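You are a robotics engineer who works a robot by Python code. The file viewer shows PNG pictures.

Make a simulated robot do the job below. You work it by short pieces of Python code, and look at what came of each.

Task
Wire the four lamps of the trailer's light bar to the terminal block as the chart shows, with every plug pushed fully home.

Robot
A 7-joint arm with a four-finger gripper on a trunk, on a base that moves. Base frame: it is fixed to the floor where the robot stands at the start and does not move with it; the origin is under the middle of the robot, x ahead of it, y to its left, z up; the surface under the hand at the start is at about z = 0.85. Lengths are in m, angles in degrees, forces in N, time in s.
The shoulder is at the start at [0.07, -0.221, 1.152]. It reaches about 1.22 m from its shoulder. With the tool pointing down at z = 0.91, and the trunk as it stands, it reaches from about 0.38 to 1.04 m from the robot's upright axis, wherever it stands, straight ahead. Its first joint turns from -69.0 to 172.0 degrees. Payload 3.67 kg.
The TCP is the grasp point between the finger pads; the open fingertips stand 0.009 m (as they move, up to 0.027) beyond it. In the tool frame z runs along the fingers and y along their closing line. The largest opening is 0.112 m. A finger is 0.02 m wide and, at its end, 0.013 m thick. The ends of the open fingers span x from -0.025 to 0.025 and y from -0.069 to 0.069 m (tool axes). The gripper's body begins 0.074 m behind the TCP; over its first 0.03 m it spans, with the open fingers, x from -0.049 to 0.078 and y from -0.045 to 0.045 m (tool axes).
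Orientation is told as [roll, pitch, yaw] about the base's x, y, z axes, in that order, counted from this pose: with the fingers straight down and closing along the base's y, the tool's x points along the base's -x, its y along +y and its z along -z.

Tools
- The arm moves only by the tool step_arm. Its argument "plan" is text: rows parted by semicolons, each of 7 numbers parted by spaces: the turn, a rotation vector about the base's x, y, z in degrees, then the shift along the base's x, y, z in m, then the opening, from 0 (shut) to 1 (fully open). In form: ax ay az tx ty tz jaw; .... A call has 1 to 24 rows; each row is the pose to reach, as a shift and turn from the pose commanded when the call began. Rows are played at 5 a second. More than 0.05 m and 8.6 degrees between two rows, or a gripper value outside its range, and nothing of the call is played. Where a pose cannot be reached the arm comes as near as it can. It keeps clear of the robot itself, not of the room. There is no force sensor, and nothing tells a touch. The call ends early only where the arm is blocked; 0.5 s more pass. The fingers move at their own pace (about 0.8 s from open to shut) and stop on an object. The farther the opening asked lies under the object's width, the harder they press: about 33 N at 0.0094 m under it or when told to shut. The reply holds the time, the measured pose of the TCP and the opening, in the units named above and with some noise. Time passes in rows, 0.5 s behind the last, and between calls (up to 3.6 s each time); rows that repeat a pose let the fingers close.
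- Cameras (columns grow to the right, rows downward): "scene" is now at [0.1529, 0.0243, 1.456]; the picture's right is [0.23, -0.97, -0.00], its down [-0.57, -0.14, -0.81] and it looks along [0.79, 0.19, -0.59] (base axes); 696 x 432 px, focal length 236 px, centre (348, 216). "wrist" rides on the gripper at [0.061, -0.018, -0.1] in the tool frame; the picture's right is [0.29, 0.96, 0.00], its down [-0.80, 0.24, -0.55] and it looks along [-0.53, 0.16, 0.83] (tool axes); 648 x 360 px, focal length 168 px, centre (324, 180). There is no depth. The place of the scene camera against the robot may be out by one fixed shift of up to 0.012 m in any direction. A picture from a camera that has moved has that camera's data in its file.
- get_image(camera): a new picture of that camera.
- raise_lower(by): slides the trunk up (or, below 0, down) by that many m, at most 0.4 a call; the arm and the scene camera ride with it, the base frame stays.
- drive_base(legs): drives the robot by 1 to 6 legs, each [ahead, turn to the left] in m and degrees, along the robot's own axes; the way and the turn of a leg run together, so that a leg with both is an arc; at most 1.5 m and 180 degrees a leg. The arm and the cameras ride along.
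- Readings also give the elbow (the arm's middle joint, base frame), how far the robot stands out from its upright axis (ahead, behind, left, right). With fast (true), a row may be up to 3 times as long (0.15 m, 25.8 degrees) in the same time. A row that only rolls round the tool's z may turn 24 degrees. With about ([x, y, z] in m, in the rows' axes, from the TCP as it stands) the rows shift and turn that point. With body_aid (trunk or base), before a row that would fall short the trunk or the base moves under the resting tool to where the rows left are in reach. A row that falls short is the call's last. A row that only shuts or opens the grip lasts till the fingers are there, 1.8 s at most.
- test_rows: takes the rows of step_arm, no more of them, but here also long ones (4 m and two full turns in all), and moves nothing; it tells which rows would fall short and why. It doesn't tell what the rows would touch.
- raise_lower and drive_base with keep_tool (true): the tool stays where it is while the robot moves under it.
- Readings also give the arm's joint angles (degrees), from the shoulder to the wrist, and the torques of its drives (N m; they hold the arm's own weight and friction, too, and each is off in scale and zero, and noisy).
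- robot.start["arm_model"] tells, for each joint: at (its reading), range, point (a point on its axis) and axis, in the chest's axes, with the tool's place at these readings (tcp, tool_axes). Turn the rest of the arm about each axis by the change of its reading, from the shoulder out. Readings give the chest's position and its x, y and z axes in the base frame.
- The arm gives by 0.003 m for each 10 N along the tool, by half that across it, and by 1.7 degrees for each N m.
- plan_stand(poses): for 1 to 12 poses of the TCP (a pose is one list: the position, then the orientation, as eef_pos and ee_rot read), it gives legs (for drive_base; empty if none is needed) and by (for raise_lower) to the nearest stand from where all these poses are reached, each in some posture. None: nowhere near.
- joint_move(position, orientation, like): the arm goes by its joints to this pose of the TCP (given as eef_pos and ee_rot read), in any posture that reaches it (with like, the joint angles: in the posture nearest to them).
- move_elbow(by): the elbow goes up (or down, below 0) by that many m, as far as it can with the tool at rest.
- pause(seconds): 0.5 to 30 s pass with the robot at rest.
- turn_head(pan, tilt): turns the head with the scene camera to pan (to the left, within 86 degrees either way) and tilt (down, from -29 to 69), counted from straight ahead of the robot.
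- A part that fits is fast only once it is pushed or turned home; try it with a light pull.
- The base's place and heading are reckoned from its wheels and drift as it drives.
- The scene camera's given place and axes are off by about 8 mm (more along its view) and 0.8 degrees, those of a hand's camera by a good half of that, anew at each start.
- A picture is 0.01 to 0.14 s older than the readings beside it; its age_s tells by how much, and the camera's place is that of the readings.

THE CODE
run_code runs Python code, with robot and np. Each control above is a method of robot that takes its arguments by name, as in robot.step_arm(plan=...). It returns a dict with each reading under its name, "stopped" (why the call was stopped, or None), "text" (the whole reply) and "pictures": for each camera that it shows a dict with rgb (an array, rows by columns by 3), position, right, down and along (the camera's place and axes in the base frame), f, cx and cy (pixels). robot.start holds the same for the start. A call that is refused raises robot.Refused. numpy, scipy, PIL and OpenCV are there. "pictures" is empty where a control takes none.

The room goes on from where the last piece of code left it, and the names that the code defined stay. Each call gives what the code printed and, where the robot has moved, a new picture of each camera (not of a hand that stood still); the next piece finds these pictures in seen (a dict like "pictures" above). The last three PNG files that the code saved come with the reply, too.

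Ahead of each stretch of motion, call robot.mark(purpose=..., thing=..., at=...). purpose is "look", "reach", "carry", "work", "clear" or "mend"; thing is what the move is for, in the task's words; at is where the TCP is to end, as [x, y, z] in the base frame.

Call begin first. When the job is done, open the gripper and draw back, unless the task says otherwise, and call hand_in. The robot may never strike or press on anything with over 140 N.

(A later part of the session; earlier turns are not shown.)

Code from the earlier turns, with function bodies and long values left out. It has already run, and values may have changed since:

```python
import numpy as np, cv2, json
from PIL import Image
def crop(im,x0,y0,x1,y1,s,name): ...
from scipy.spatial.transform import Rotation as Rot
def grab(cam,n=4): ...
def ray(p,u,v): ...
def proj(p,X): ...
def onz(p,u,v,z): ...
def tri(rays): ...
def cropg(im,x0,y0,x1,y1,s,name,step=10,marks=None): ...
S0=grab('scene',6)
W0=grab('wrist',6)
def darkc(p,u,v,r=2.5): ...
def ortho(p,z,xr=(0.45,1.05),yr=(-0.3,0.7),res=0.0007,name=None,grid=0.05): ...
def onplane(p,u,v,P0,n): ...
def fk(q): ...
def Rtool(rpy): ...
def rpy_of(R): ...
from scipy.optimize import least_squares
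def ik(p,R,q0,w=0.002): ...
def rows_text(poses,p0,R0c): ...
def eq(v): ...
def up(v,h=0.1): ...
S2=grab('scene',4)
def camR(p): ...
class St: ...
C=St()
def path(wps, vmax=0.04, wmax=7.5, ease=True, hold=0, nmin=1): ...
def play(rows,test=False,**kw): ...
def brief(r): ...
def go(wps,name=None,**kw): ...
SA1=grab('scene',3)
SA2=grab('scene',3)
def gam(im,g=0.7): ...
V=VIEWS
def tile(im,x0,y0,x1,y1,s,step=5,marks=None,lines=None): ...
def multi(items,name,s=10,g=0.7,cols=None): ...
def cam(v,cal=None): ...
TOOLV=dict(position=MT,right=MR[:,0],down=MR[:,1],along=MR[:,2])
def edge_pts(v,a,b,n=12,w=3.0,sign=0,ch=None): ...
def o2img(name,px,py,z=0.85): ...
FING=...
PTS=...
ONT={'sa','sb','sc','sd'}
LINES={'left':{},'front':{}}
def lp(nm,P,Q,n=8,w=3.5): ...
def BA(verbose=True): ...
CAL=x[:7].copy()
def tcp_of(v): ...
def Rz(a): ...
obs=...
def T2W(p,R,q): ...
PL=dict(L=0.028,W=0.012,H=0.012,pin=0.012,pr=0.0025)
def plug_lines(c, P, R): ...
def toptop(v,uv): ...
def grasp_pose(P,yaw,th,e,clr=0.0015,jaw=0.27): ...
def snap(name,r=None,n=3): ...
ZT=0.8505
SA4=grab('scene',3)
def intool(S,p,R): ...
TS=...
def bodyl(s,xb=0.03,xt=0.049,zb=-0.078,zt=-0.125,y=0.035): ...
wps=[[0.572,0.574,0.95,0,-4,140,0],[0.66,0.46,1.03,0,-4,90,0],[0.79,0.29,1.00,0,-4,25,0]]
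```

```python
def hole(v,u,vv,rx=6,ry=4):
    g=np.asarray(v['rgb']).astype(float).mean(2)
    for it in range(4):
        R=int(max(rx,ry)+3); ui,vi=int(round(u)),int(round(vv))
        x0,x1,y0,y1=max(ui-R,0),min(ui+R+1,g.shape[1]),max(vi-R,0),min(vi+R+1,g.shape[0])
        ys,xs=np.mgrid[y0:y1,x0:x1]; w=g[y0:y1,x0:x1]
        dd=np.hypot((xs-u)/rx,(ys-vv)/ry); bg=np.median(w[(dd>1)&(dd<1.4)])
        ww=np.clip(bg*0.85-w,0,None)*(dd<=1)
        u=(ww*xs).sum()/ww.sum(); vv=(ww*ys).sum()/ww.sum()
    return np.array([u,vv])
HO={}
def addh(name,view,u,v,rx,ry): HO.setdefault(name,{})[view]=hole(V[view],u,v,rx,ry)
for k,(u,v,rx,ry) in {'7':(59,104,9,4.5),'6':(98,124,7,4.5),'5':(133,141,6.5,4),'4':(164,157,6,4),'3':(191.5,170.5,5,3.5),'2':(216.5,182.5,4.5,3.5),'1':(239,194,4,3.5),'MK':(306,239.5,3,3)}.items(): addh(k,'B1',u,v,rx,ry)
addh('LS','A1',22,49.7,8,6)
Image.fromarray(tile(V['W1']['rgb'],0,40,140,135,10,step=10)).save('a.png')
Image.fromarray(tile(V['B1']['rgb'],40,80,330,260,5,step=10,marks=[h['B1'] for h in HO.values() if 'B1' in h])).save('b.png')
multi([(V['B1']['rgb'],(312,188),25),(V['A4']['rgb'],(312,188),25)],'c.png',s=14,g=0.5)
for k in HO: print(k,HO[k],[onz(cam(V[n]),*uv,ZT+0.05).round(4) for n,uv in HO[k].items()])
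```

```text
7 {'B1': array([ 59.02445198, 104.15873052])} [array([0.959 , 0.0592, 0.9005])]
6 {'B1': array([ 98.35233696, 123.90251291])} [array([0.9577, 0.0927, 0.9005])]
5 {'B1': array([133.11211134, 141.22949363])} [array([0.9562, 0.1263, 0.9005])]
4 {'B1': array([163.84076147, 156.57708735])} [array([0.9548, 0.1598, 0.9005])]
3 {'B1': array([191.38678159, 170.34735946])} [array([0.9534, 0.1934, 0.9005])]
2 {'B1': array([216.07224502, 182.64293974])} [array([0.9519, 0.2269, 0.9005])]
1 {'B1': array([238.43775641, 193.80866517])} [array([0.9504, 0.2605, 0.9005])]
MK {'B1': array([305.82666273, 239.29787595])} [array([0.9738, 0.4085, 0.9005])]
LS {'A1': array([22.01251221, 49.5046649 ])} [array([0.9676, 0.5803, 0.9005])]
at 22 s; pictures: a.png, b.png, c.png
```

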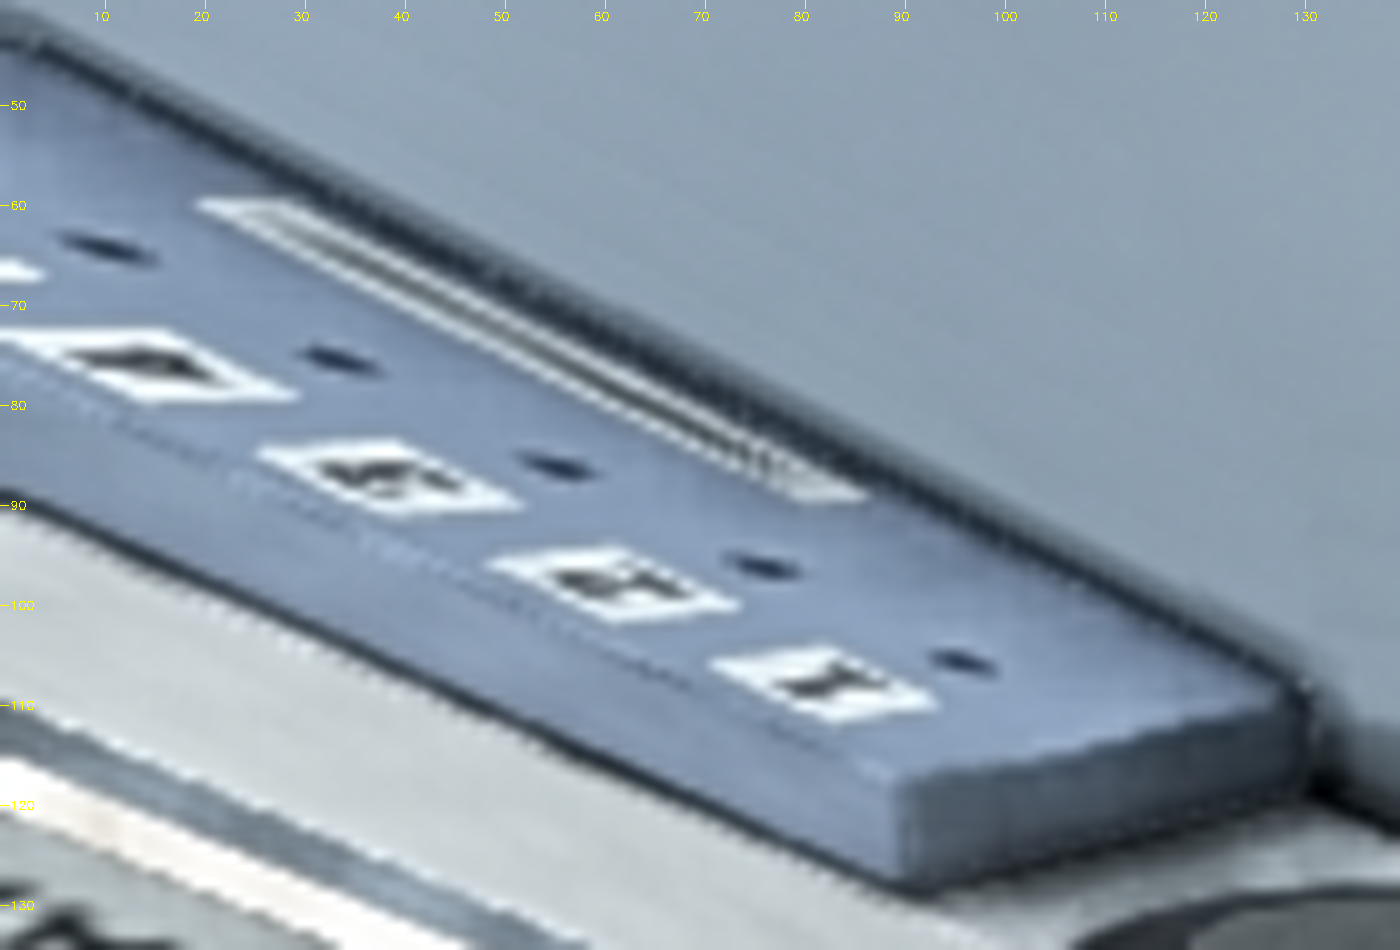

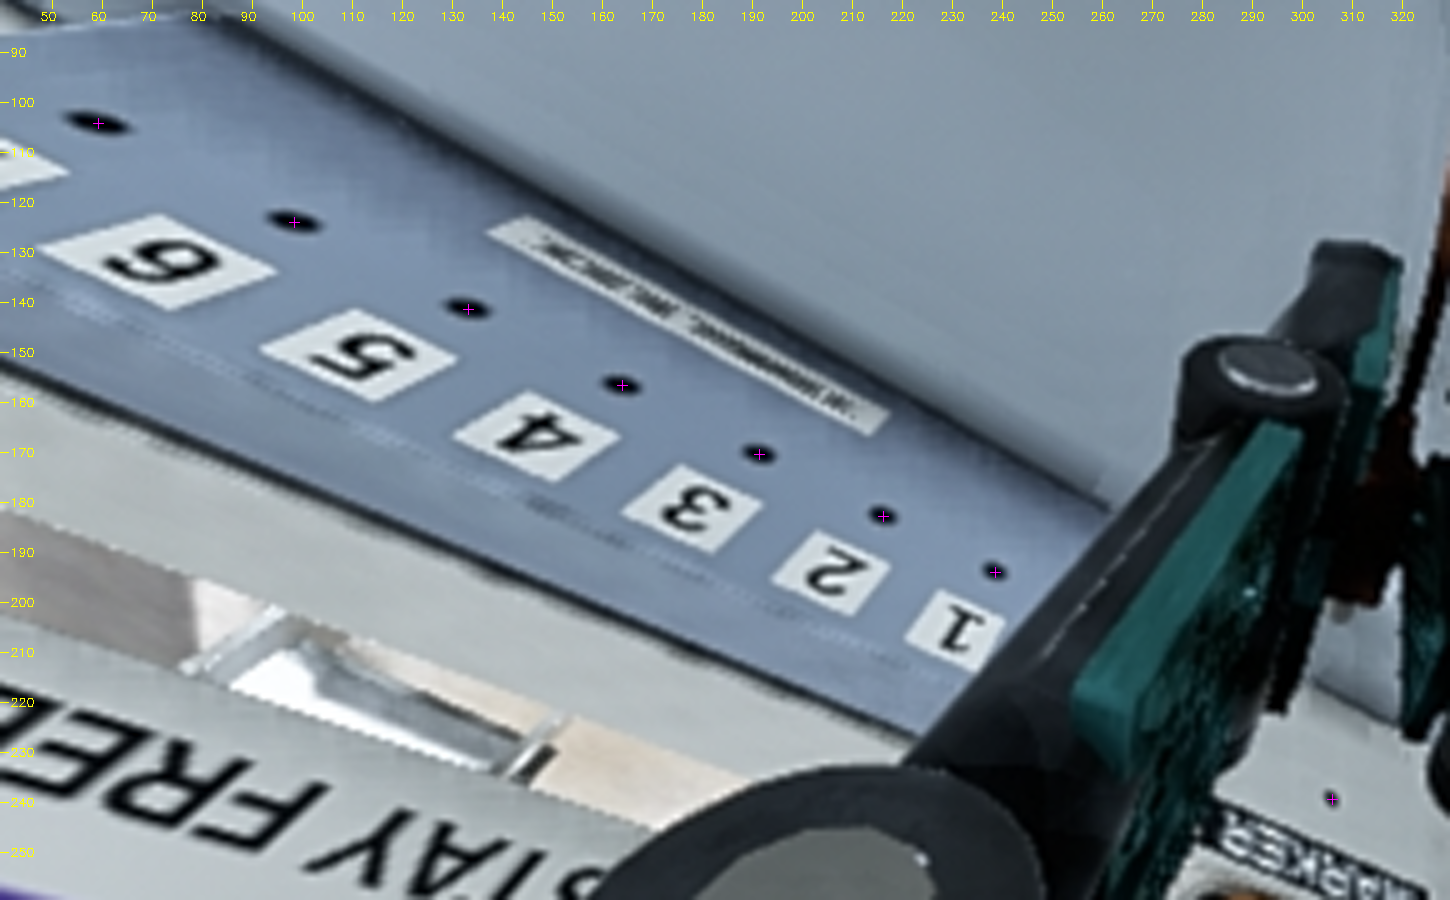

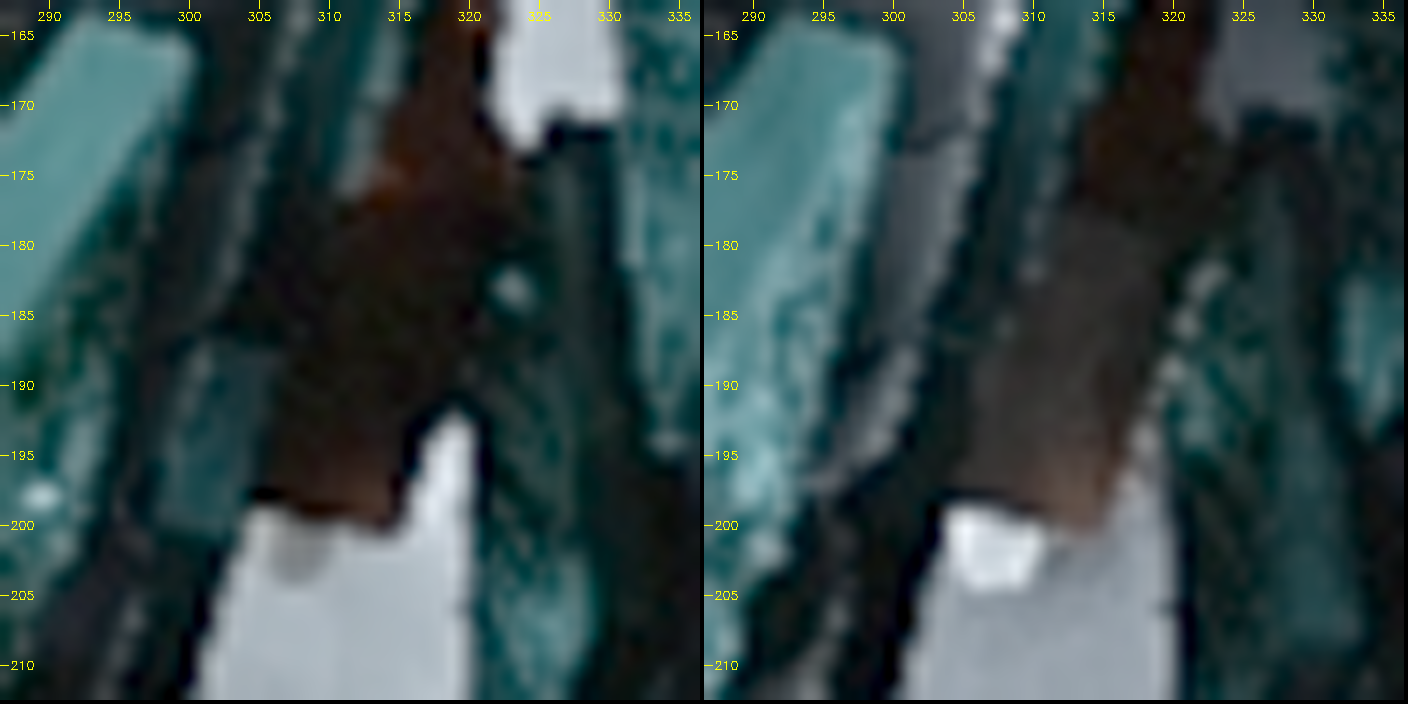

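```python
for k,(u,v,rx,ry) in {'5':(10.3,64.2,7,3.2),'4':(33.4,75.4,6,3),'3':(55.3,86,5.5,3),'2':(75.8,96.1,5.5,3),'1':(95.6,105.6,5,3)}.items(): addh(k,'W1',u,v,rx,ry)
for k in '12345': print(k,[np.round(a,4) for a in tri([ray(cam(V[n]),*uv) for n,uv in HO[k].items()])])
BAR=dict(x=0.9548,y=0.1598,z=0.9005,yaw=2.45,s=0.0336,d=0.03,MK=0.25,LS=0.42,BK=-0.25,RS=-0.42,dz=0.0)
BK_=list(BAR)
def sock(k,B=None):
    B=B or BAR; R=Rz(B['yaw']); O=np.array([B['x'],B['y'],B['z']])
    if k in '1234567': return O+R@np.array([0,(4-int(k))*B['s'],0])
    return O+R@np.array([B['d'],B[k],B['dz']])
def BA2(verbose=False,ztp=(0.8505,0.001)):
    global CAL
    names=[n for n in PTS if n not in('b2top','b1top')]; X0=[tri([ray(cam(V[k]),*uv) for k,uv in PTS[n].items()])[0] for n in names]
    vs=sorted({k for h in HO.values() for k in h}|{'W1','A1','A2'}); nb=len(BK_); npt=3*len(names)
    x0=np.r_[CAL,0.85,0.009,0.02,0.026,0.0,0.75,0.04,0.47,-0.04,np.ravel(X0),[BAR[k] for k in BK_],np.zeros(6*len(vs))]
    def f(x,rep=False):
        cal=x[:7];zt=x[7];zs=x[8:11];dg=x[11];res=[];B=dict(zip(BK_,x[16+npt:16+npt+nb])); dv=x[16+npt+nb:].reshape(-1,6)
        cs={k:cam(V[k],cal+np.r_[dv[i],0]) for i,k in enumerate(vs)}
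        res+=list((dv[:,:3]/0.0003).ravel())+list((dv[:,3:]/np.radians(0.07)).ravel())
        res+=list(cal[:3]/0.004)+list(cal[3:6]/np.radians(0.45))+[cal[6]/0.001,(zs[0]-0.009)/0.0005,dg/0.0007,(zt-ztp[0])/ztp[1],(zs[2]-0.0268)/0.0006]
        res+=[(B['BK']+B['MK'])/0.002,(B['RS']+B['LS'])/0.002,B['dz']/0.0003,(B['d']-0.03)/0.003]
        ct=cam(TOOLV,cal)
        for gap,i,L,Rr in FING:
            for sg,lst in((-1,L),(1,Rr)):
                for xx,uv in zip((0.025,0.005,-0.005,-0.025),lst):
                    if uv is not None: res+=list((proj(ct,[xx,sg*(gap+dg)/2,zs[i]])-uv)/0.6)
        for j,n in enumerate(names):
            X=x[16+3*j:19+3*j]
            if n in ONT: res.append((X[2]-zt)/0.0001)
            for k,uv in PTS[n].items(): res+=list((proj(cs[k],X)-np.array(uv))/0.6)
        for n,(P,d) in (('left',(np.array([0.7,x[12],zt]),np.array([1,x[13],0]))),('front',(np.array([x[14],0.6,zt]),np.array([x[15],1,0])))):
            for k,pts in LINES[n].items():
                c=cs[k.strip()]; N=np.cross(P-c['position'],d); a,b,cc=N@c['right'],N@c['down'],N@c['along']
                res+=list((a*(pts[:,0]-c['cx'])+b*(pts[:,1]-c['cy'])+cc*c['f'])/np.hypot(a,b)/1.2)
        for n,h in HO.items():
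            for k,uv in h.items():
                e=proj(cs[k],sock(n,B))-uv; res+=list(e/0.15)
                if rep: print(n,k,e.round(2),end=' | ')
        if rep: print('\nview corr',{k:np.r_[dv[i,:3]*1000,np.degrees(dv[i,3:])].round(2).tolist() for i,k in enumerate(vs)})
        return np.array(res)
    s=least_squares(f,x0,loss='soft_l1',x_scale=0.001)
    if verbose: f(s.x,True)
    sd=np.sqrt(np.diag(np.linalg.inv(s.jac.T@s.jac)))
    print('t mm',(s.x[:3]*1000).round(2),'w deg',np.degrees(s.x[3:6]).round(2),'f',s.x[6].round(4),'zt',s.x[7].round(4),'tips',s.x[8:12].round(4),'cost',round(s.cost,1)); print('sd',(sd[:3]*1000).round(2),np.degrees(sd[3:6]).round(2),sd[7].round(4))
    BAR.update(zip(BK_,s.x[16+npt:16+npt+nb])); CAL=s.x[:7].copy()
    print({k:(round(float(BAR[k]),4),round(float(e),4)) for k,e in zip(BK_,sd[16+npt:])})
    return s.x
x=BA2(True,ztp=(0.8505,0.01)); x=BA2(False)
def face(v,k,hw=0.06,lo=-0.06,hi=0.06,res=0.0002,off=0.0):
    O=sock(k)+Rz(BAR['yaw'])@np.array([off,0,0]); t=Rz(BAR['yaw'])[:,1]
    ys=np.arange(hw,-hw,-res); zs=np.arange(hi,lo,-res); Z,Y=np.meshgrid(zs,ys,indexing='ij')
    Pp=O+Y.reshape(-1,1)*t+Z.reshape(-1,1)*np.array([0,0,1.]); uv=proj(cam(v),Pp).reshape(Z.shape+(2,)).astype(np.float32)
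    im=cv2.remap(np.clip(gam(v['rgb'],0.8),0,255).astype(np.uint8),uv[...,0],uv[...,1],cv2.INTER_CUBIC)
    for z in np.arange(np.ceil(lo*100)/100,hi,0.01):
        r_=int(round((hi-z)/res)); cv2.line(im,(0,r_),(14,r_),(255,255,0),1); cv2.putText(im,'%d'%round(z*1000),(16,r_+4),0,0.4,(255,255,0),1)
    for y in np.arange(-np.floor(hw*100)/100,hw,0.01):
        c=int(round((hw-y)/res)); cv2.line(im,(c,0),(c,10),(255,255,0),1)
    return im
Image.fromarray(face(V['B1'],'5',hw=0.11)).save('a.png')
```

```text
1 [array([0.953 , 0.2607, 0.8979]), array([0.0003, 0.0003])]
2 [array([0.9547, 0.2266, 0.8977]), array([0.0003, 0.0003])]
3 [array([0.9561, 0.1927, 0.8976]), array([0.0004, 0.0004])]
4 [array([0.9574, 0.1587, 0.8978]), array([0.0004, 0.0004])]
5 [array([0.9593, 0.1246, 0.8973]), array([0.0005, 0.0005])]
7 B1 [-0.03  0.02] | 6 B1 [ 0.05 -0.03] | 5 B1 [-0.01 -0.02] | 5 W1 [-0.12 -0.03] | 4 B1 [0.04 0.01] | 4 W1 [0.21 0.1 ] | 3 B1 [-0.01 -0.02] | 3 W1 [-0.04 -0.01] | 2 B1 [0.01 0.03] | 2 W1 [ 0.04 -0.04] | 1 B1 [-0.04  0.01] | 1 W1 [-0.04  0.  ] | MK B1 [-0.02  0.04] | LS A1 [ 0.02 -0.01] | 
view corr {'A1': [-0.02, -0.21, 0.08, 0.05, -0.01, 0.03], 'A2': [0.0, 0.1, -0.01, -0.02, 0.0, -0.01], 'B1': [-0.01, 0.06, 0.0, -0.03, -0.0, 0.02], 'W1': [0.04, 0.05, -0.05, 0.01, 0.0, -0.02]}
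t mm [ 3.81 -2.34  4.07] w deg [ 0.19 -0.3   0.38] f 0.0 zt 0.8489 tips [0.0091 0.0212 0.0266 0.001 ] cost 12.4
sd [0.37 0.38 0.7 ] [0.12 0.14 0.09] 0.0019
{'x': (0.9564, 0.001), 'y': (0.1587, 0.0007), 'z': (0.8997, 0.0012), 'yaw': (2.286, 0.1431), 's': (0.0338, 0.0001), 'd': (0.0301, 0.0007), 'MK': (0.2497, 0.001), 'LS': (0.4197, 0.001), 'BK': (-0.2497, 0.0023), 'RS': (-0.4197, 0.0022), 'dz': (0.0, 0.0003)}
t mm [ 3.89 -2.37  3.98] w deg [ 0.16 -0.34  0.36] f -0.0 zt 0.8501 tips [0.0091 0.0211 0.0265 0.001 ] cost 12.7
sd [0.35 0.37 0.69] [0.11 0.14 0.08] 0.001
{'x': (0.9564, 0.001), 'y': (0.1586, 0.0007), 'z': (0.9001, 0.0011), 'yaw': (2.2846, 0.1431), 's': (0.0338, 0.0001), 'd': (0.0301, 0.0007), 'MK': (0.2497, 0.001), 'LS': (0.4198, 0.001), 'BK': (-0.2497, 0.0022), 'RS': (-0.4198, 0.0022), 'dz': (0.0, 0.0003)}
at 22 s; pictures: a.png
```

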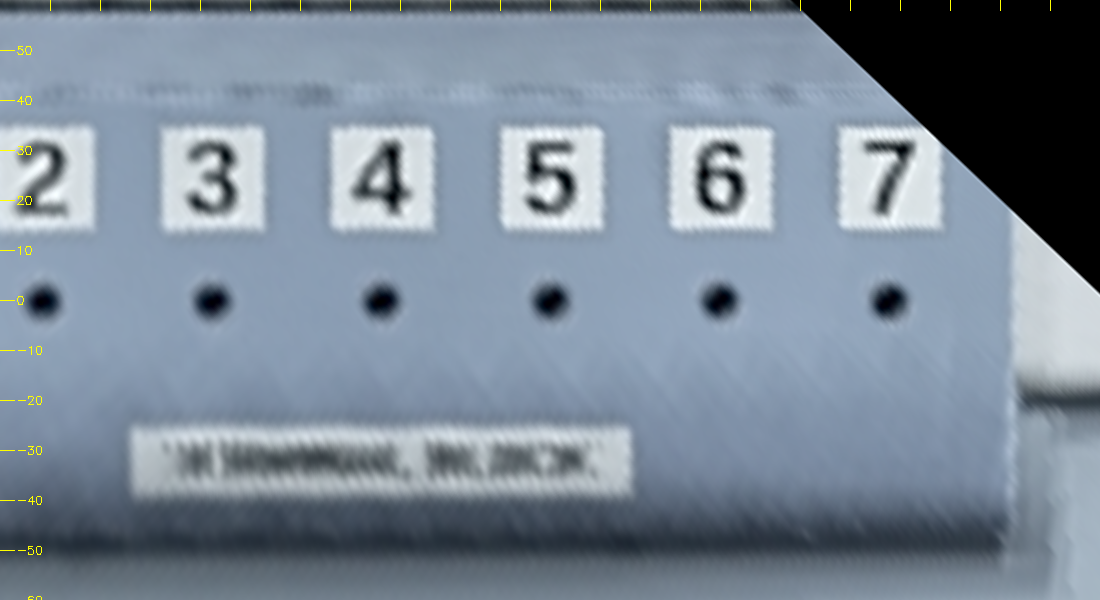

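```python
ZT=0.85
cA2=cam(V['A2'])
def f(q): return np.concatenate([proj(cA2,np.array([q[0],q[1],ZT])+Rz(q[2])@np.array([a*q[3]/2,-b*q[4]/2,c*q[5]]))-np.array(uv) for (a,b,c),uv in obs])
s=least_squares(f,[0.545,0.33,-135,0.03,0.018,0.016],x_scale=[.001,.001,1,.001,.001,.001]); print(s.x.round(4),s.fun.round(2))
PL.update(L=0.027,W=0.014,H=0.014,pin=0.012,pr=0.0024)
for k,pts in (('A2',[(315.8,130.2),(326.6,132.2),(322.6,151.8),(311.9,149.8)]),('A3',[(307.7,174.3),(325,178.5),(316,201),(301,197.5)])):
    Q=np.array([onz(cam(V[k]),*uv,ZT+PL['H']) for uv in pts]); d=Q[2]+Q[3]-Q[0]-Q[1]; print(k,Q.mean(0).round(4),np.linalg.norm(np.roll(Q,-1,0)-Q,axis=1).round(4),np.degrees(np.arctan2(d[1],d[0])))
    P=Q.mean(0)-[0,0,PL['H']/2]; yaw=np.degrees(np.arctan2(d[1],d[0]))
for k,uv in (('A2',(315.6,156.3)),('A3',(306.8,204.2)),('A4',(306.9,204.6)),('A1',(369.0,111.7))):
    print(k,'pin tip',onz(cam(V[k]),*uv,ZT+0.007).round(4))
multi([(V[k]['rgb'],proj(cam(V[k]),P),24,None,plug_lines(cam(V[k]),P,Rz(yaw))) for k in('A1','A2','A3')]+[(V[k]['rgb'],proj(cam(V[k]),P),24) for k in('A1','A2','A3')],'a.png',s=10,g=0.55,cols=3)
multi([(V['B1']['rgb'],(187,20),22),(V['B1']['rgb'],(240,20),22)],'b.png',s=14,g=0.7)
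```

```text
[ 5.424000e-01  3.303000e-01 -1.406701e+02  2.740000e-02  1.110000e-02
  1.280000e-02] [-0.25  0.58  0.13  0.17  0.09 -0.79 -0.05 -0.6   0.07  0.54]
A2 [0.5455 0.5954 0.864 ] [0.0126 0.0267 0.0136 0.0266] 146.947778941669
A3 [0.5449 0.5949 0.864 ] [0.0139 0.0258 0.0134 0.0255] 145.09511561439055
A2 pin tip [0.5236 0.6103 0.857 ]
A3 pin tip [0.5227 0.6092 0.857 ]
A4 pin tip [0.5221 0.6093 0.857 ]
A1 pin tip [0.5218 0.6121 0.857 ]
at 22 s; pictures: a.png, b.png
```

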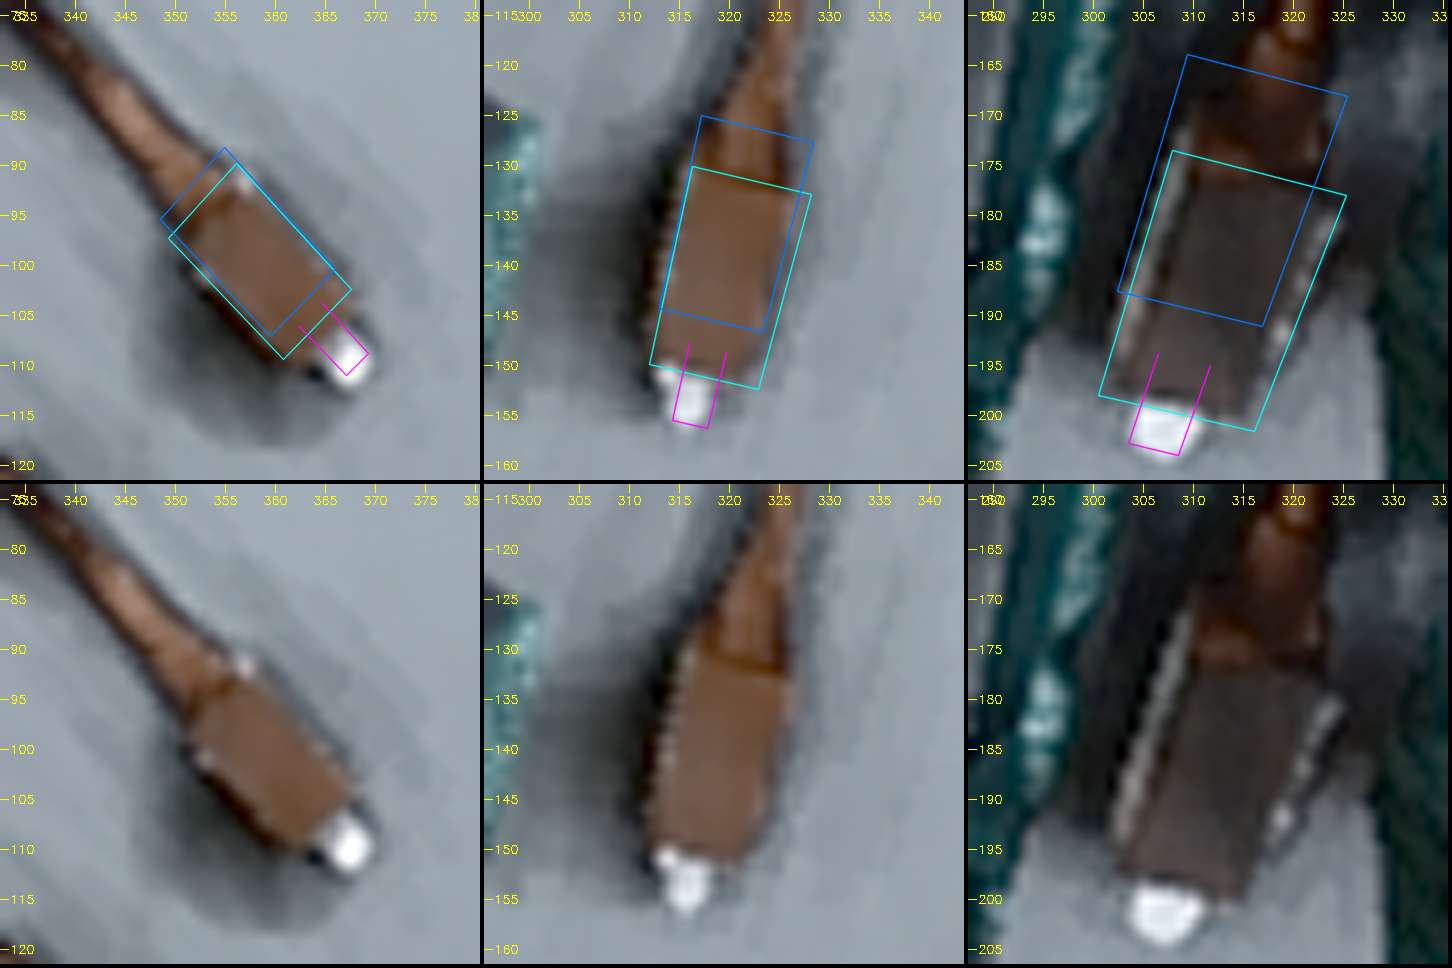

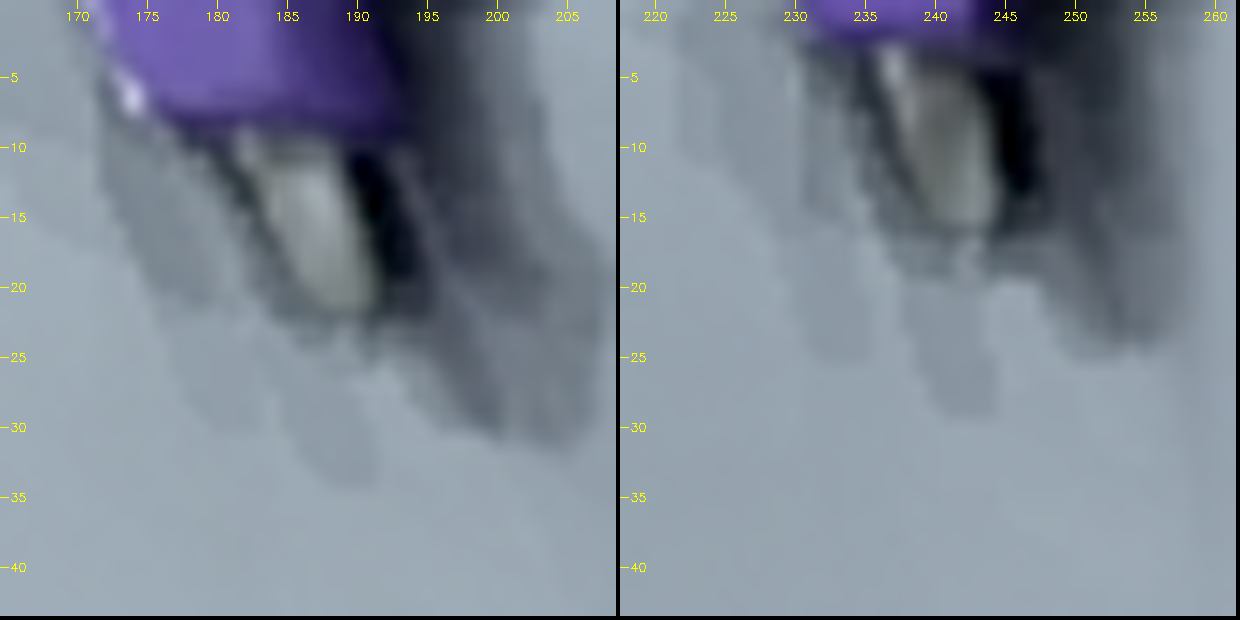

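```python
PL.update(L=0.026,W=0.013,H=0.013,pin=0.012,pr=0.0028)
class Hd: pass
H=Hd()
def inhand(v,pin_uv,edge_uv,zaxis=None):
    # plug lying on the table, gripped: pin tip pixel, a pixel on the body's top front edge
    p,R=tcp_of(v); c=cam(v); za=ZT+PL['H']/2 if zaxis is None else zaxis
    yaw=rpy_of(R)[2]; Rp=Rz(yaw); a=Rp[:,0]
    tip=onz(c,*pin_uv,za+0.0012); E=onz(c,*edge_uv,za+PL['H']/2)
    tip[2]=za; F=tip-a*((tip-E)@a)
    H.F=R.T@(F-p); H.R=R.T@Rp; H.pinlen=(tip-E)@a
    print('F tool',H.F.round(4),'pin',round(H.pinlen,4),'axis',H.R[:,0].round(3))
inhand(V['A4'],(307.1,204.2),(309,199.3))
def pose_for(k,gap,dy=0,dz=0,jaw=0,dyaw=0,dpitch=0):
    Rb=Rz(BAR['yaw']); Fw=sock(k)+Rb@np.array([-gap,dy,dz])
    R=Rz(BAR['yaw']+dyaw)@Rot.from_euler('y',dpitch,degrees=True).as_matrix()@H.R.T
    return np.r_[Fw-R@H.F,rpy_of(R),jaw]
def held(v):
    p,R=tcp_of(v); Rp=R@H.R; F=p+R@H.F; return F,Rp
def show_ins(v,k,name,extra=None):
    c=cam(v); F,Rp=held(v); Rb=Rz(BAR['yaw']); rel=Rb.T@(F-sock(k)); print('face centre rel. socket (along,left,up) mm',(rel*1000).round(1))
    an=np.linspace(0,2*np.pi,25); ring=proj(c,sock(k)+np.outer(np.cos(an),Rb[:,1])*0.0035+np.outer(np.sin(an),[0,0,1])*0.0035)
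    ls=plug_lines(c,F-Rp[:,0]*PL['L']/2,Rp)+[(ring,(255,255,0))]
    multi([(v['rgb'],(308,200),32,None,ls),(v['rgb'],(308,200),32)],name,s=12,g=0.6)
    return rel
w=pose_for('3',0.024); print(w.round(4))
robot.mark(purpose='carry',thing='brown plug to terminal 3',at=list(pose_for('3',0)[:3]))
mid=pose_for('3',0.06,dy=0.012,dz=0.012); mid[5]+=2
r=go([mid,w],'B2',vmax=0.032); show_ins(V['B2'],'3','a.png')
```

```text
F tool [-0.0338  0.0008  0.0261] pin 0.0119 axis [-0.998 -0.     0.068]
[ 0.8957  0.1891  0.9238  0.2548 -3.8755  2.2846  0.    ]
7 rows
t 24.4 pos [0.8953, 0.1864, 0.9232] rot [0.4, -3.9, 2.7] gap 0.013 err mm [-0.4 -2.7 -0.6] q [143.2, 22.6, -12.1, 104.1, -17.9, -32.0, 8.7] tau [35.99, -16.81, 6.38, -14.83, -0.2, 0.13, -0.25] stop None
B2 settled [0.8969 0.1864 0.9228] [ 0.44 -4.02  2.52] err mm [ 1.2 -2.7 -1. ] deg [ 0.19 -0.14  0.24]
face centre rel. socket (along,left,up) mm [-22.8  -2.5  -0.9]
at 24 s; pictures: scene, wrist, a.png
```

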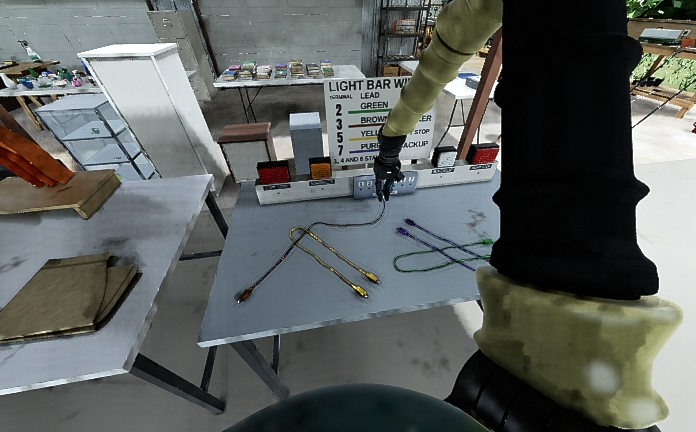

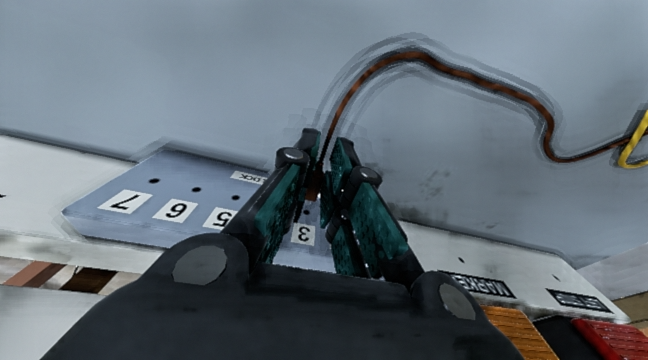

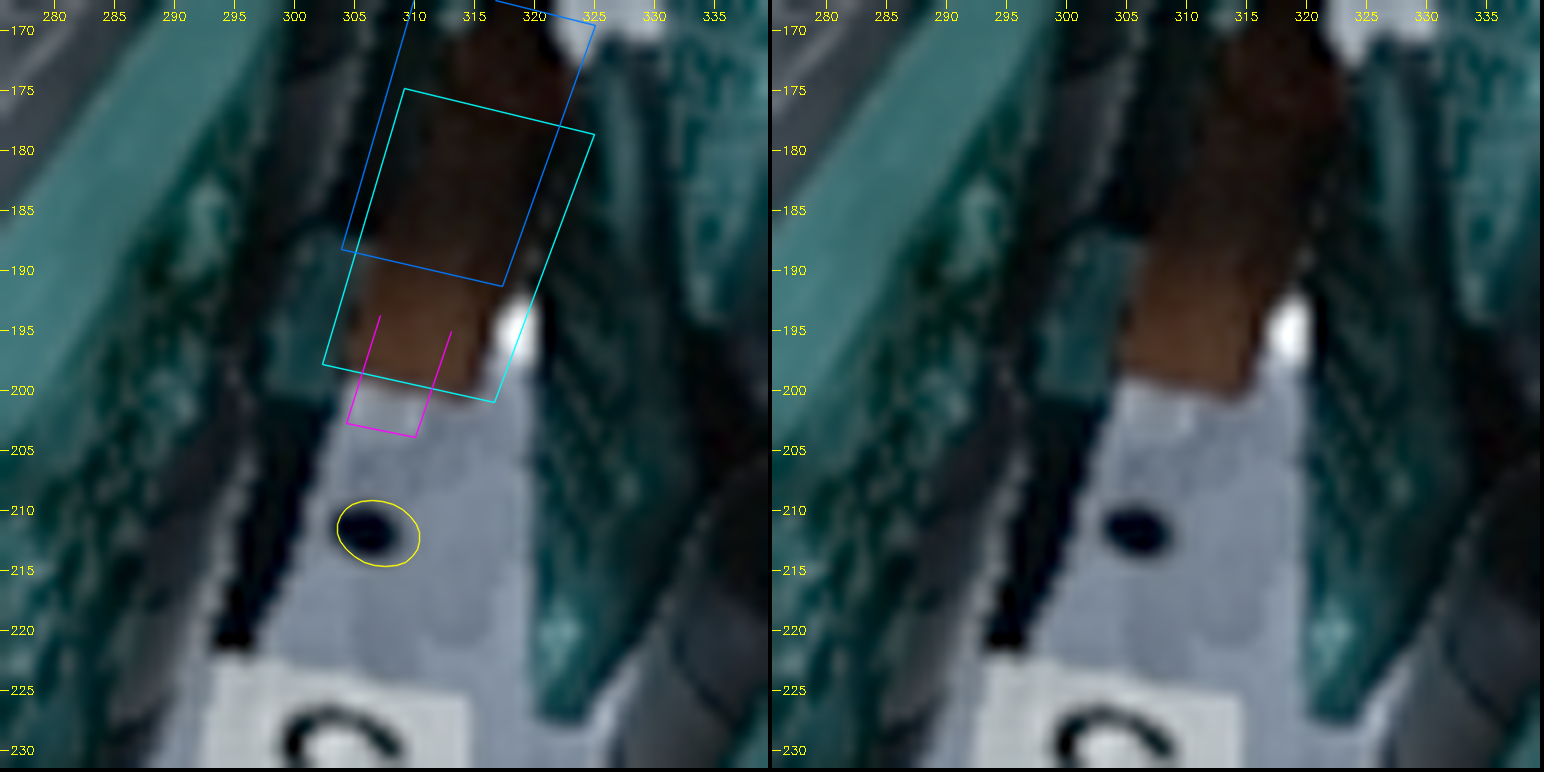

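```python
def autoh(view,keys,r=0.0045):
    c=cam(V[view]); Rb=Rz(BAR['yaw'])
    for k in keys:
        u=proj(c,sock(k)); a=proj(c,sock(k)+Rb[:,1]*r)-u; b=proj(c,sock(k)+np.array([0,0,r]))-u
        rx=max(np.hypot(a[0],b[0]),2.5)+0.3; ry=max(np.hypot(a[1],b[1]),2.5)+0.3
        addh(k,view,u[0],u[1],rx,ry); print(k,HO[k][view].round(2),(HO[k][view]-u).round(2),end=' | ')
    print()
autoh('B2',['3','5','6','7','MK','LS'])
x=BA2(True,ztp=(0.85,0.0005))
Image.fromarray(tile(V['B2']['rgb'],120,140,648,360,3,step=20,marks=[h['B2'] for h in HO.values() if 'B2' in h])).save('a.png')
```

```text
3 [306.01 211.8 ] [-1.03 -0.08] | 5 [235.18 197.24] [-0.76  0.1 ] | 6 [195.99 189.22] [-0.5   0.25] | 7 [153.72 180.48] [-0.33  0.3 ] | MK [460.91 259.68] [-1.83 -0.41] | LS [555.63 277.44] [-2.35 -0.6 ] | 
7 B1 [-0.01  0.07] | 7 B2 [-0.01 -0.01] | 6 B1 [ 0.05 -0.01] | 6 B2 [-0.03 -0.06] | 5 B1 [-0.02 -0.02] | 5 W1 [-0.24 -0.05] | 5 B2 [0.05 0.01] | 4 B1 [0.03 0.  ] | 4 W1 [0.15 0.09] | 3 B1 [-0.03 -0.04] | 3 W1 [-0.06 -0.01] | 3 B2 [-0.    0.03] | 2 B1 [-0. -0.] | 2 W1 [ 0.06 -0.02] | 1 B1 [-0.04 -0.02] | 1 W1 [0.03 0.03] | MK B1 [-0.12  0.02] | MK B2 [0.05 0.03] | LS A1 [ 0.02 -0.01] | LS B2 [-0.01 -0.02] | 
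view corr {'A1': [-0.04, -0.2, 0.12, 0.05, -0.01, 0.02], 'A2': [-0.02, 0.15, -0.02, -0.03, -0.0, -0.02], 'B1': [-0.42, 0.02, 0.1, -0.02, -0.04, 0.01], 'B2': [0.15, -0.03, -0.18, -0.01, 0.03, 0.01], 'W1': [0.07, 0.04, -0.05, 0.02, -0.0, -0.03]}
t mm [ 3.74 -2.38  3.85] w deg [ 0.15 -0.28  0.33] f -0.0 zt 0.8499 tips [0.009  0.0212 0.0266 0.0011] cost 14.9
sd [0.24 0.36 0.67] [0.1  0.09 0.06] 0.0005
{'x': (0.9577, 0.0006), 'y': (0.1579, 0.0004), 'z': (0.8992, 0.0008), 'yaw': (2.3716, 0.1102), 's': (0.034, 0.0001), 'd': (0.0305, 0.0006), 'MK': (0.2506, 0.0006), 'LS': (0.421, 0.0008), 'BK': (-0.2506, 0.0021), 'RS': (-0.421, 0.0021), 'dz': (-0.0, 0.0003)}
at 24 s; pictures: a.png
```

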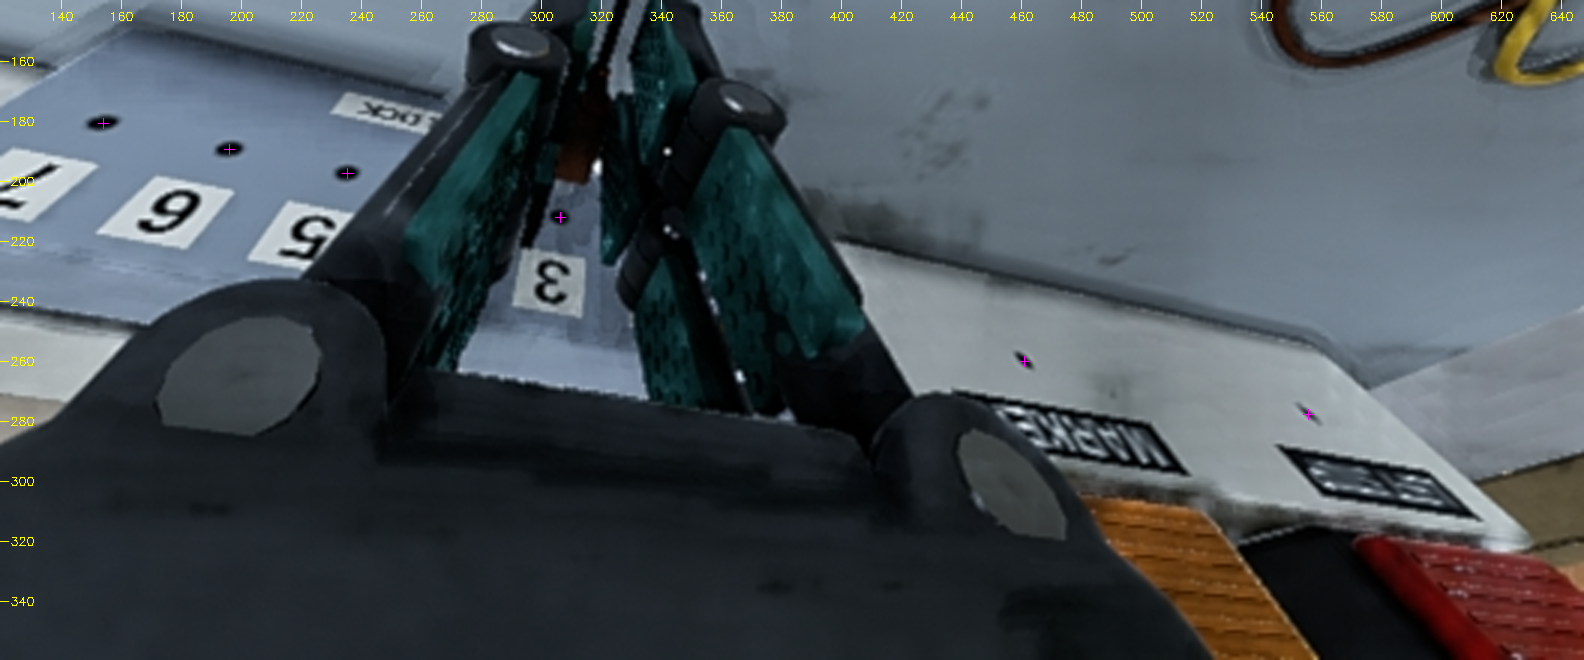

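```python
import inspect
def BA3(verbose=False):
    global CAL
    names=[n for n in PTS if n not in('b2top','b1top')]; X0=[tri([ray(cam(V[k]),*uv) for k,uv in PTS[n].items()])[0] for n in names]
    vs=sorted({k for h in HO.values() for k in h}|{'W1','A1','A2'}); nb=len(BK_); npt=3*len(names)
    x0=np.r_[CAL,0.85,0.009,0.021,0.0266,0.001,0.75,0.04,0.47,-0.04,np.ravel(X0),[BAR[k] for k in BK_],np.zeros(6*len(vs))]
    def f(x,rep=False):
        cal=x[:7];zt=x[7];zs=x[8:11];dg=x[11];res=[];B=dict(zip(BK_,x[16+npt:16+npt+nb])); dv=x[16+npt+nb:].reshape(-1,6)
        cs={k:cam(V[k],cal+np.r_[dv[i],0]) for i,k in enumerate(vs)}
        res+=list((dv[:,:3]/0.0004).ravel())+list((dv[:,3:]/np.radians(0.07)).ravel())
        res+=list(cal[:3]/0.004)+list(cal[3:6]/np.radians(0.45))+[cal[6]/0.001,(zs[0]-0.009)/0.0005,dg/0.0007,(zt-0.85)/0.0005,(zs[2]-0.0268)/0.0006]
        res+=[(B['BK']+B['MK'])/0.0005,(B['RS']+B['LS'])/0.0005,B['dz']/0.0001,(B['d']-0.03)/0.0003,(B['s']-0.034)/0.00005,(B['MK']-0.25)/0.0005,(B['LS']-0.42)/0.0005,(B['z']-zt-0.05)/0.0003]
        ct=cam(TOOLV,cal)
        for gap,i,L,Rr in FING:
            for sg,lst in((-1,L),(1,Rr)):
                for xx,uv in zip((0.025,0.005,-0.005,-0.025),lst):
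                    if uv is not None: res+=list((proj(ct,[xx,sg*(gap+dg)/2,zs[i]])-uv)/0.6)
        for j,n in enumerate(names):
            X=x[16+3*j:19+3*j]
            if n in ONT: res.append((X[2]-zt)/0.0001)
            for k,uv in PTS[n].items(): res+=list((proj(cs[k],X)-np.array(uv))/0.6)
        for n,(P,d) in (('left',(np.array([0.7,x[12],zt]),np.array([1,x[13],0]))),('front',(np.array([x[14],0.6,zt]),np.array([x[15],1,0])))):
            for k,pts in LINES[n].items():
                c=cs[k.strip()]; N=np.cross(P-c['position'],d); a,b,cc=N@c['right'],N@c['down'],N@c['along']
                res+=list((a*(pts[:,0]-c['cx'])+b*(pts[:,1]-c['cy'])+cc*c['f'])/np.hypot(a,b)/1.2)
        for n,h in HO.items():
            for k,uv in h.items():
                e=proj(cs[k],sock(n,B))-uv; res+=list(e/0.12)
                if rep and np.abs(e).max()>0.2: print(n,k,e.round(2),end=' | ')
        if rep: print('\nview corr',{k:np.r_[dv[i,:3]*1000,np.degrees(dv[i,3:])].round(2).tolist() for i,k in enumerate(vs)})
        return np.array(res)
    s=least_squares(f,x0,loss='soft_l1',x_scale=0.001)
    if verbose: f(s.x,True)
    print('t mm',(s.x[:3]*1000).round(2),'w deg',np.degrees(s.x[3:6]).round(2),'f',s.x[6].round(4),'zt',s.x[7].round(4),'tips',s.x[8:12].round(4),'cost',round(s.cost,1))
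    BAR.update(zip(BK_,s.x[16+npt:16+npt+nb])); CAL=s.x[:7].copy()
    print({k:round(float(BAR[k]),4) for k in BK_})
BA3(True)
def locate(view,k):
    # the held plug's front face relative to socket k, from the holes seen in this view
    v=V[view]; hs={n:h[view] for n,h in HO.items() if view in h}
    def f(d):
        c=cam(v,CAL+np.r_[d,0]); return np.r_[d[:3]/0.0004,d[3:]/np.radians(0.07),np.concatenate([(proj(c,sock(n))-uv)/(0.06 if n==k else 0.15) for n,uv in hs.items()])] if hs else d
    d=least_squares(f,np.zeros(6),x_scale=0.001).x
    c=cam(v,CAL+np.r_[d,0]); ct=cam(TOOLV); Rc=np.array([c['right'],c['down'],c['along']]).T; Rt=np.array([ct['right'],ct['down'],ct['along']]).T
    R=Rc@Rt.T; p=c['position']-R@ct['position']; F=p+R@H.F; Rb=Rz(BAR['yaw']); rel=Rb.T@(F-sock(k)); ax=Rb.T@R@H.R[:,0]
    print(view,'F rel socket (along,left,up) mm',(rel*1000).round(2),'axis yaw/up deg',np.degrees(ax[1:]).round(2),'corr',(d[:3]*1000).round(2))
    return rel,ax
inhand(V['A4'],(307.1,204.2),(309,199.3)); rel,ax=locate('B2','3')
```

```text
5 W1 [-0.2  -0.05] | 
view corr {'A1': [-0.03, -0.46, 0.12, 0.05, -0.02, 0.05], 'A2': [0.02, 0.2, -0.01, -0.03, 0.0, -0.01], 'B1': [-0.42, 0.13, 0.14, -0.02, -0.04, 0.01], 'B2': [0.23, -0.02, -0.47, -0.01, 0.04, -0.0], 'W1': [0.09, 0.1, -0.03, 0.01, 0.0, -0.03]}
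t mm [ 3.81 -2.24  3.56] w deg [ 0.18 -0.3   0.34] f 0.0001 zt 0.8498 tips [0.0089 0.0211 0.0265 0.0012] cost 16.5
{'x': 0.9574, 'y': 0.158, 'z': 0.8997, 'yaw': 2.3645, 's': 0.034, 'd': 0.0302, 'MK': 0.2501, 'LS': 0.4203, 'BK': -0.2501, 'RS': -0.4203, 'dz': 0.0}
F tool [-0.034   0.0009  0.0261] pin 0.012 axis [-0.998 -0.     0.068]
B2 F rel socket (along,left,up) mm [-23.94  -1.18  -0.33] axis yaw/up deg [0.2  0.15] corr [ 0.2   0.   -0.45]
at 24 s; pictures: none, as the robot has not moved
```

```python
def nudge(d,jaw=None,n=1,hold=0):
    w=np.r_[C.p+Rz(BAR['yaw'])@np.array(d),C.rpy,C.j if jaw is None else jaw]; w0=np.r_[C.p,C.rpy,C.j]
    return [w0+(w-w0)*(i+1)/n for i in range(n)]+[w]*hold
r=play(nudge([0.009,-rel[1],-rel[2]],n=2)); brief(r); snap('B3',r)
autoh('B3',['5','6','7','MK','LS']); rel,ax=locate('B3','3'); show_ins(V['B3'],'3','a.png')
```

```text
t 25.1 pos [0.905, 0.1903, 0.924] rot [0.4, -3.9, 2.7] gap 0.013 err mm [ 0.4 -0.3 -0.1] q [142.5, 22.7, -11.6, 102.7, -17.6, -32.8, 8.7] tau [35.97, -16.66, 5.99, -15.22, -0.14, 0.15, -0.36] stop None
B3 settled [0.906  0.1891 0.925 ] [ 0.41 -3.85  2.49] err mm [ 1.4 -1.5  0.8] deg [0.16 0.03 0.21]
5 [232.46 189.75] [-1.02  1.54] | 6 [191.61 181.07] [-1.39  1.53] | 7 [147.55 171.67] [-1.83  1.48] | MK [464.63 255.79] [-0.18  1.02] | LS [560.9  274.27] [-0.37  0.73] | 
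B3 F rel socket (along,left,up) mm [-15.16   1.23   0.13] axis yaw/up deg [ 0.16 -0.13] corr [ 0.29 -1.01  0.6 ]
face centre rel. socket (along,left,up) mm [-14.4   0.4   1.5]
at 25 s; pictures: scene, wrist, a.png
```

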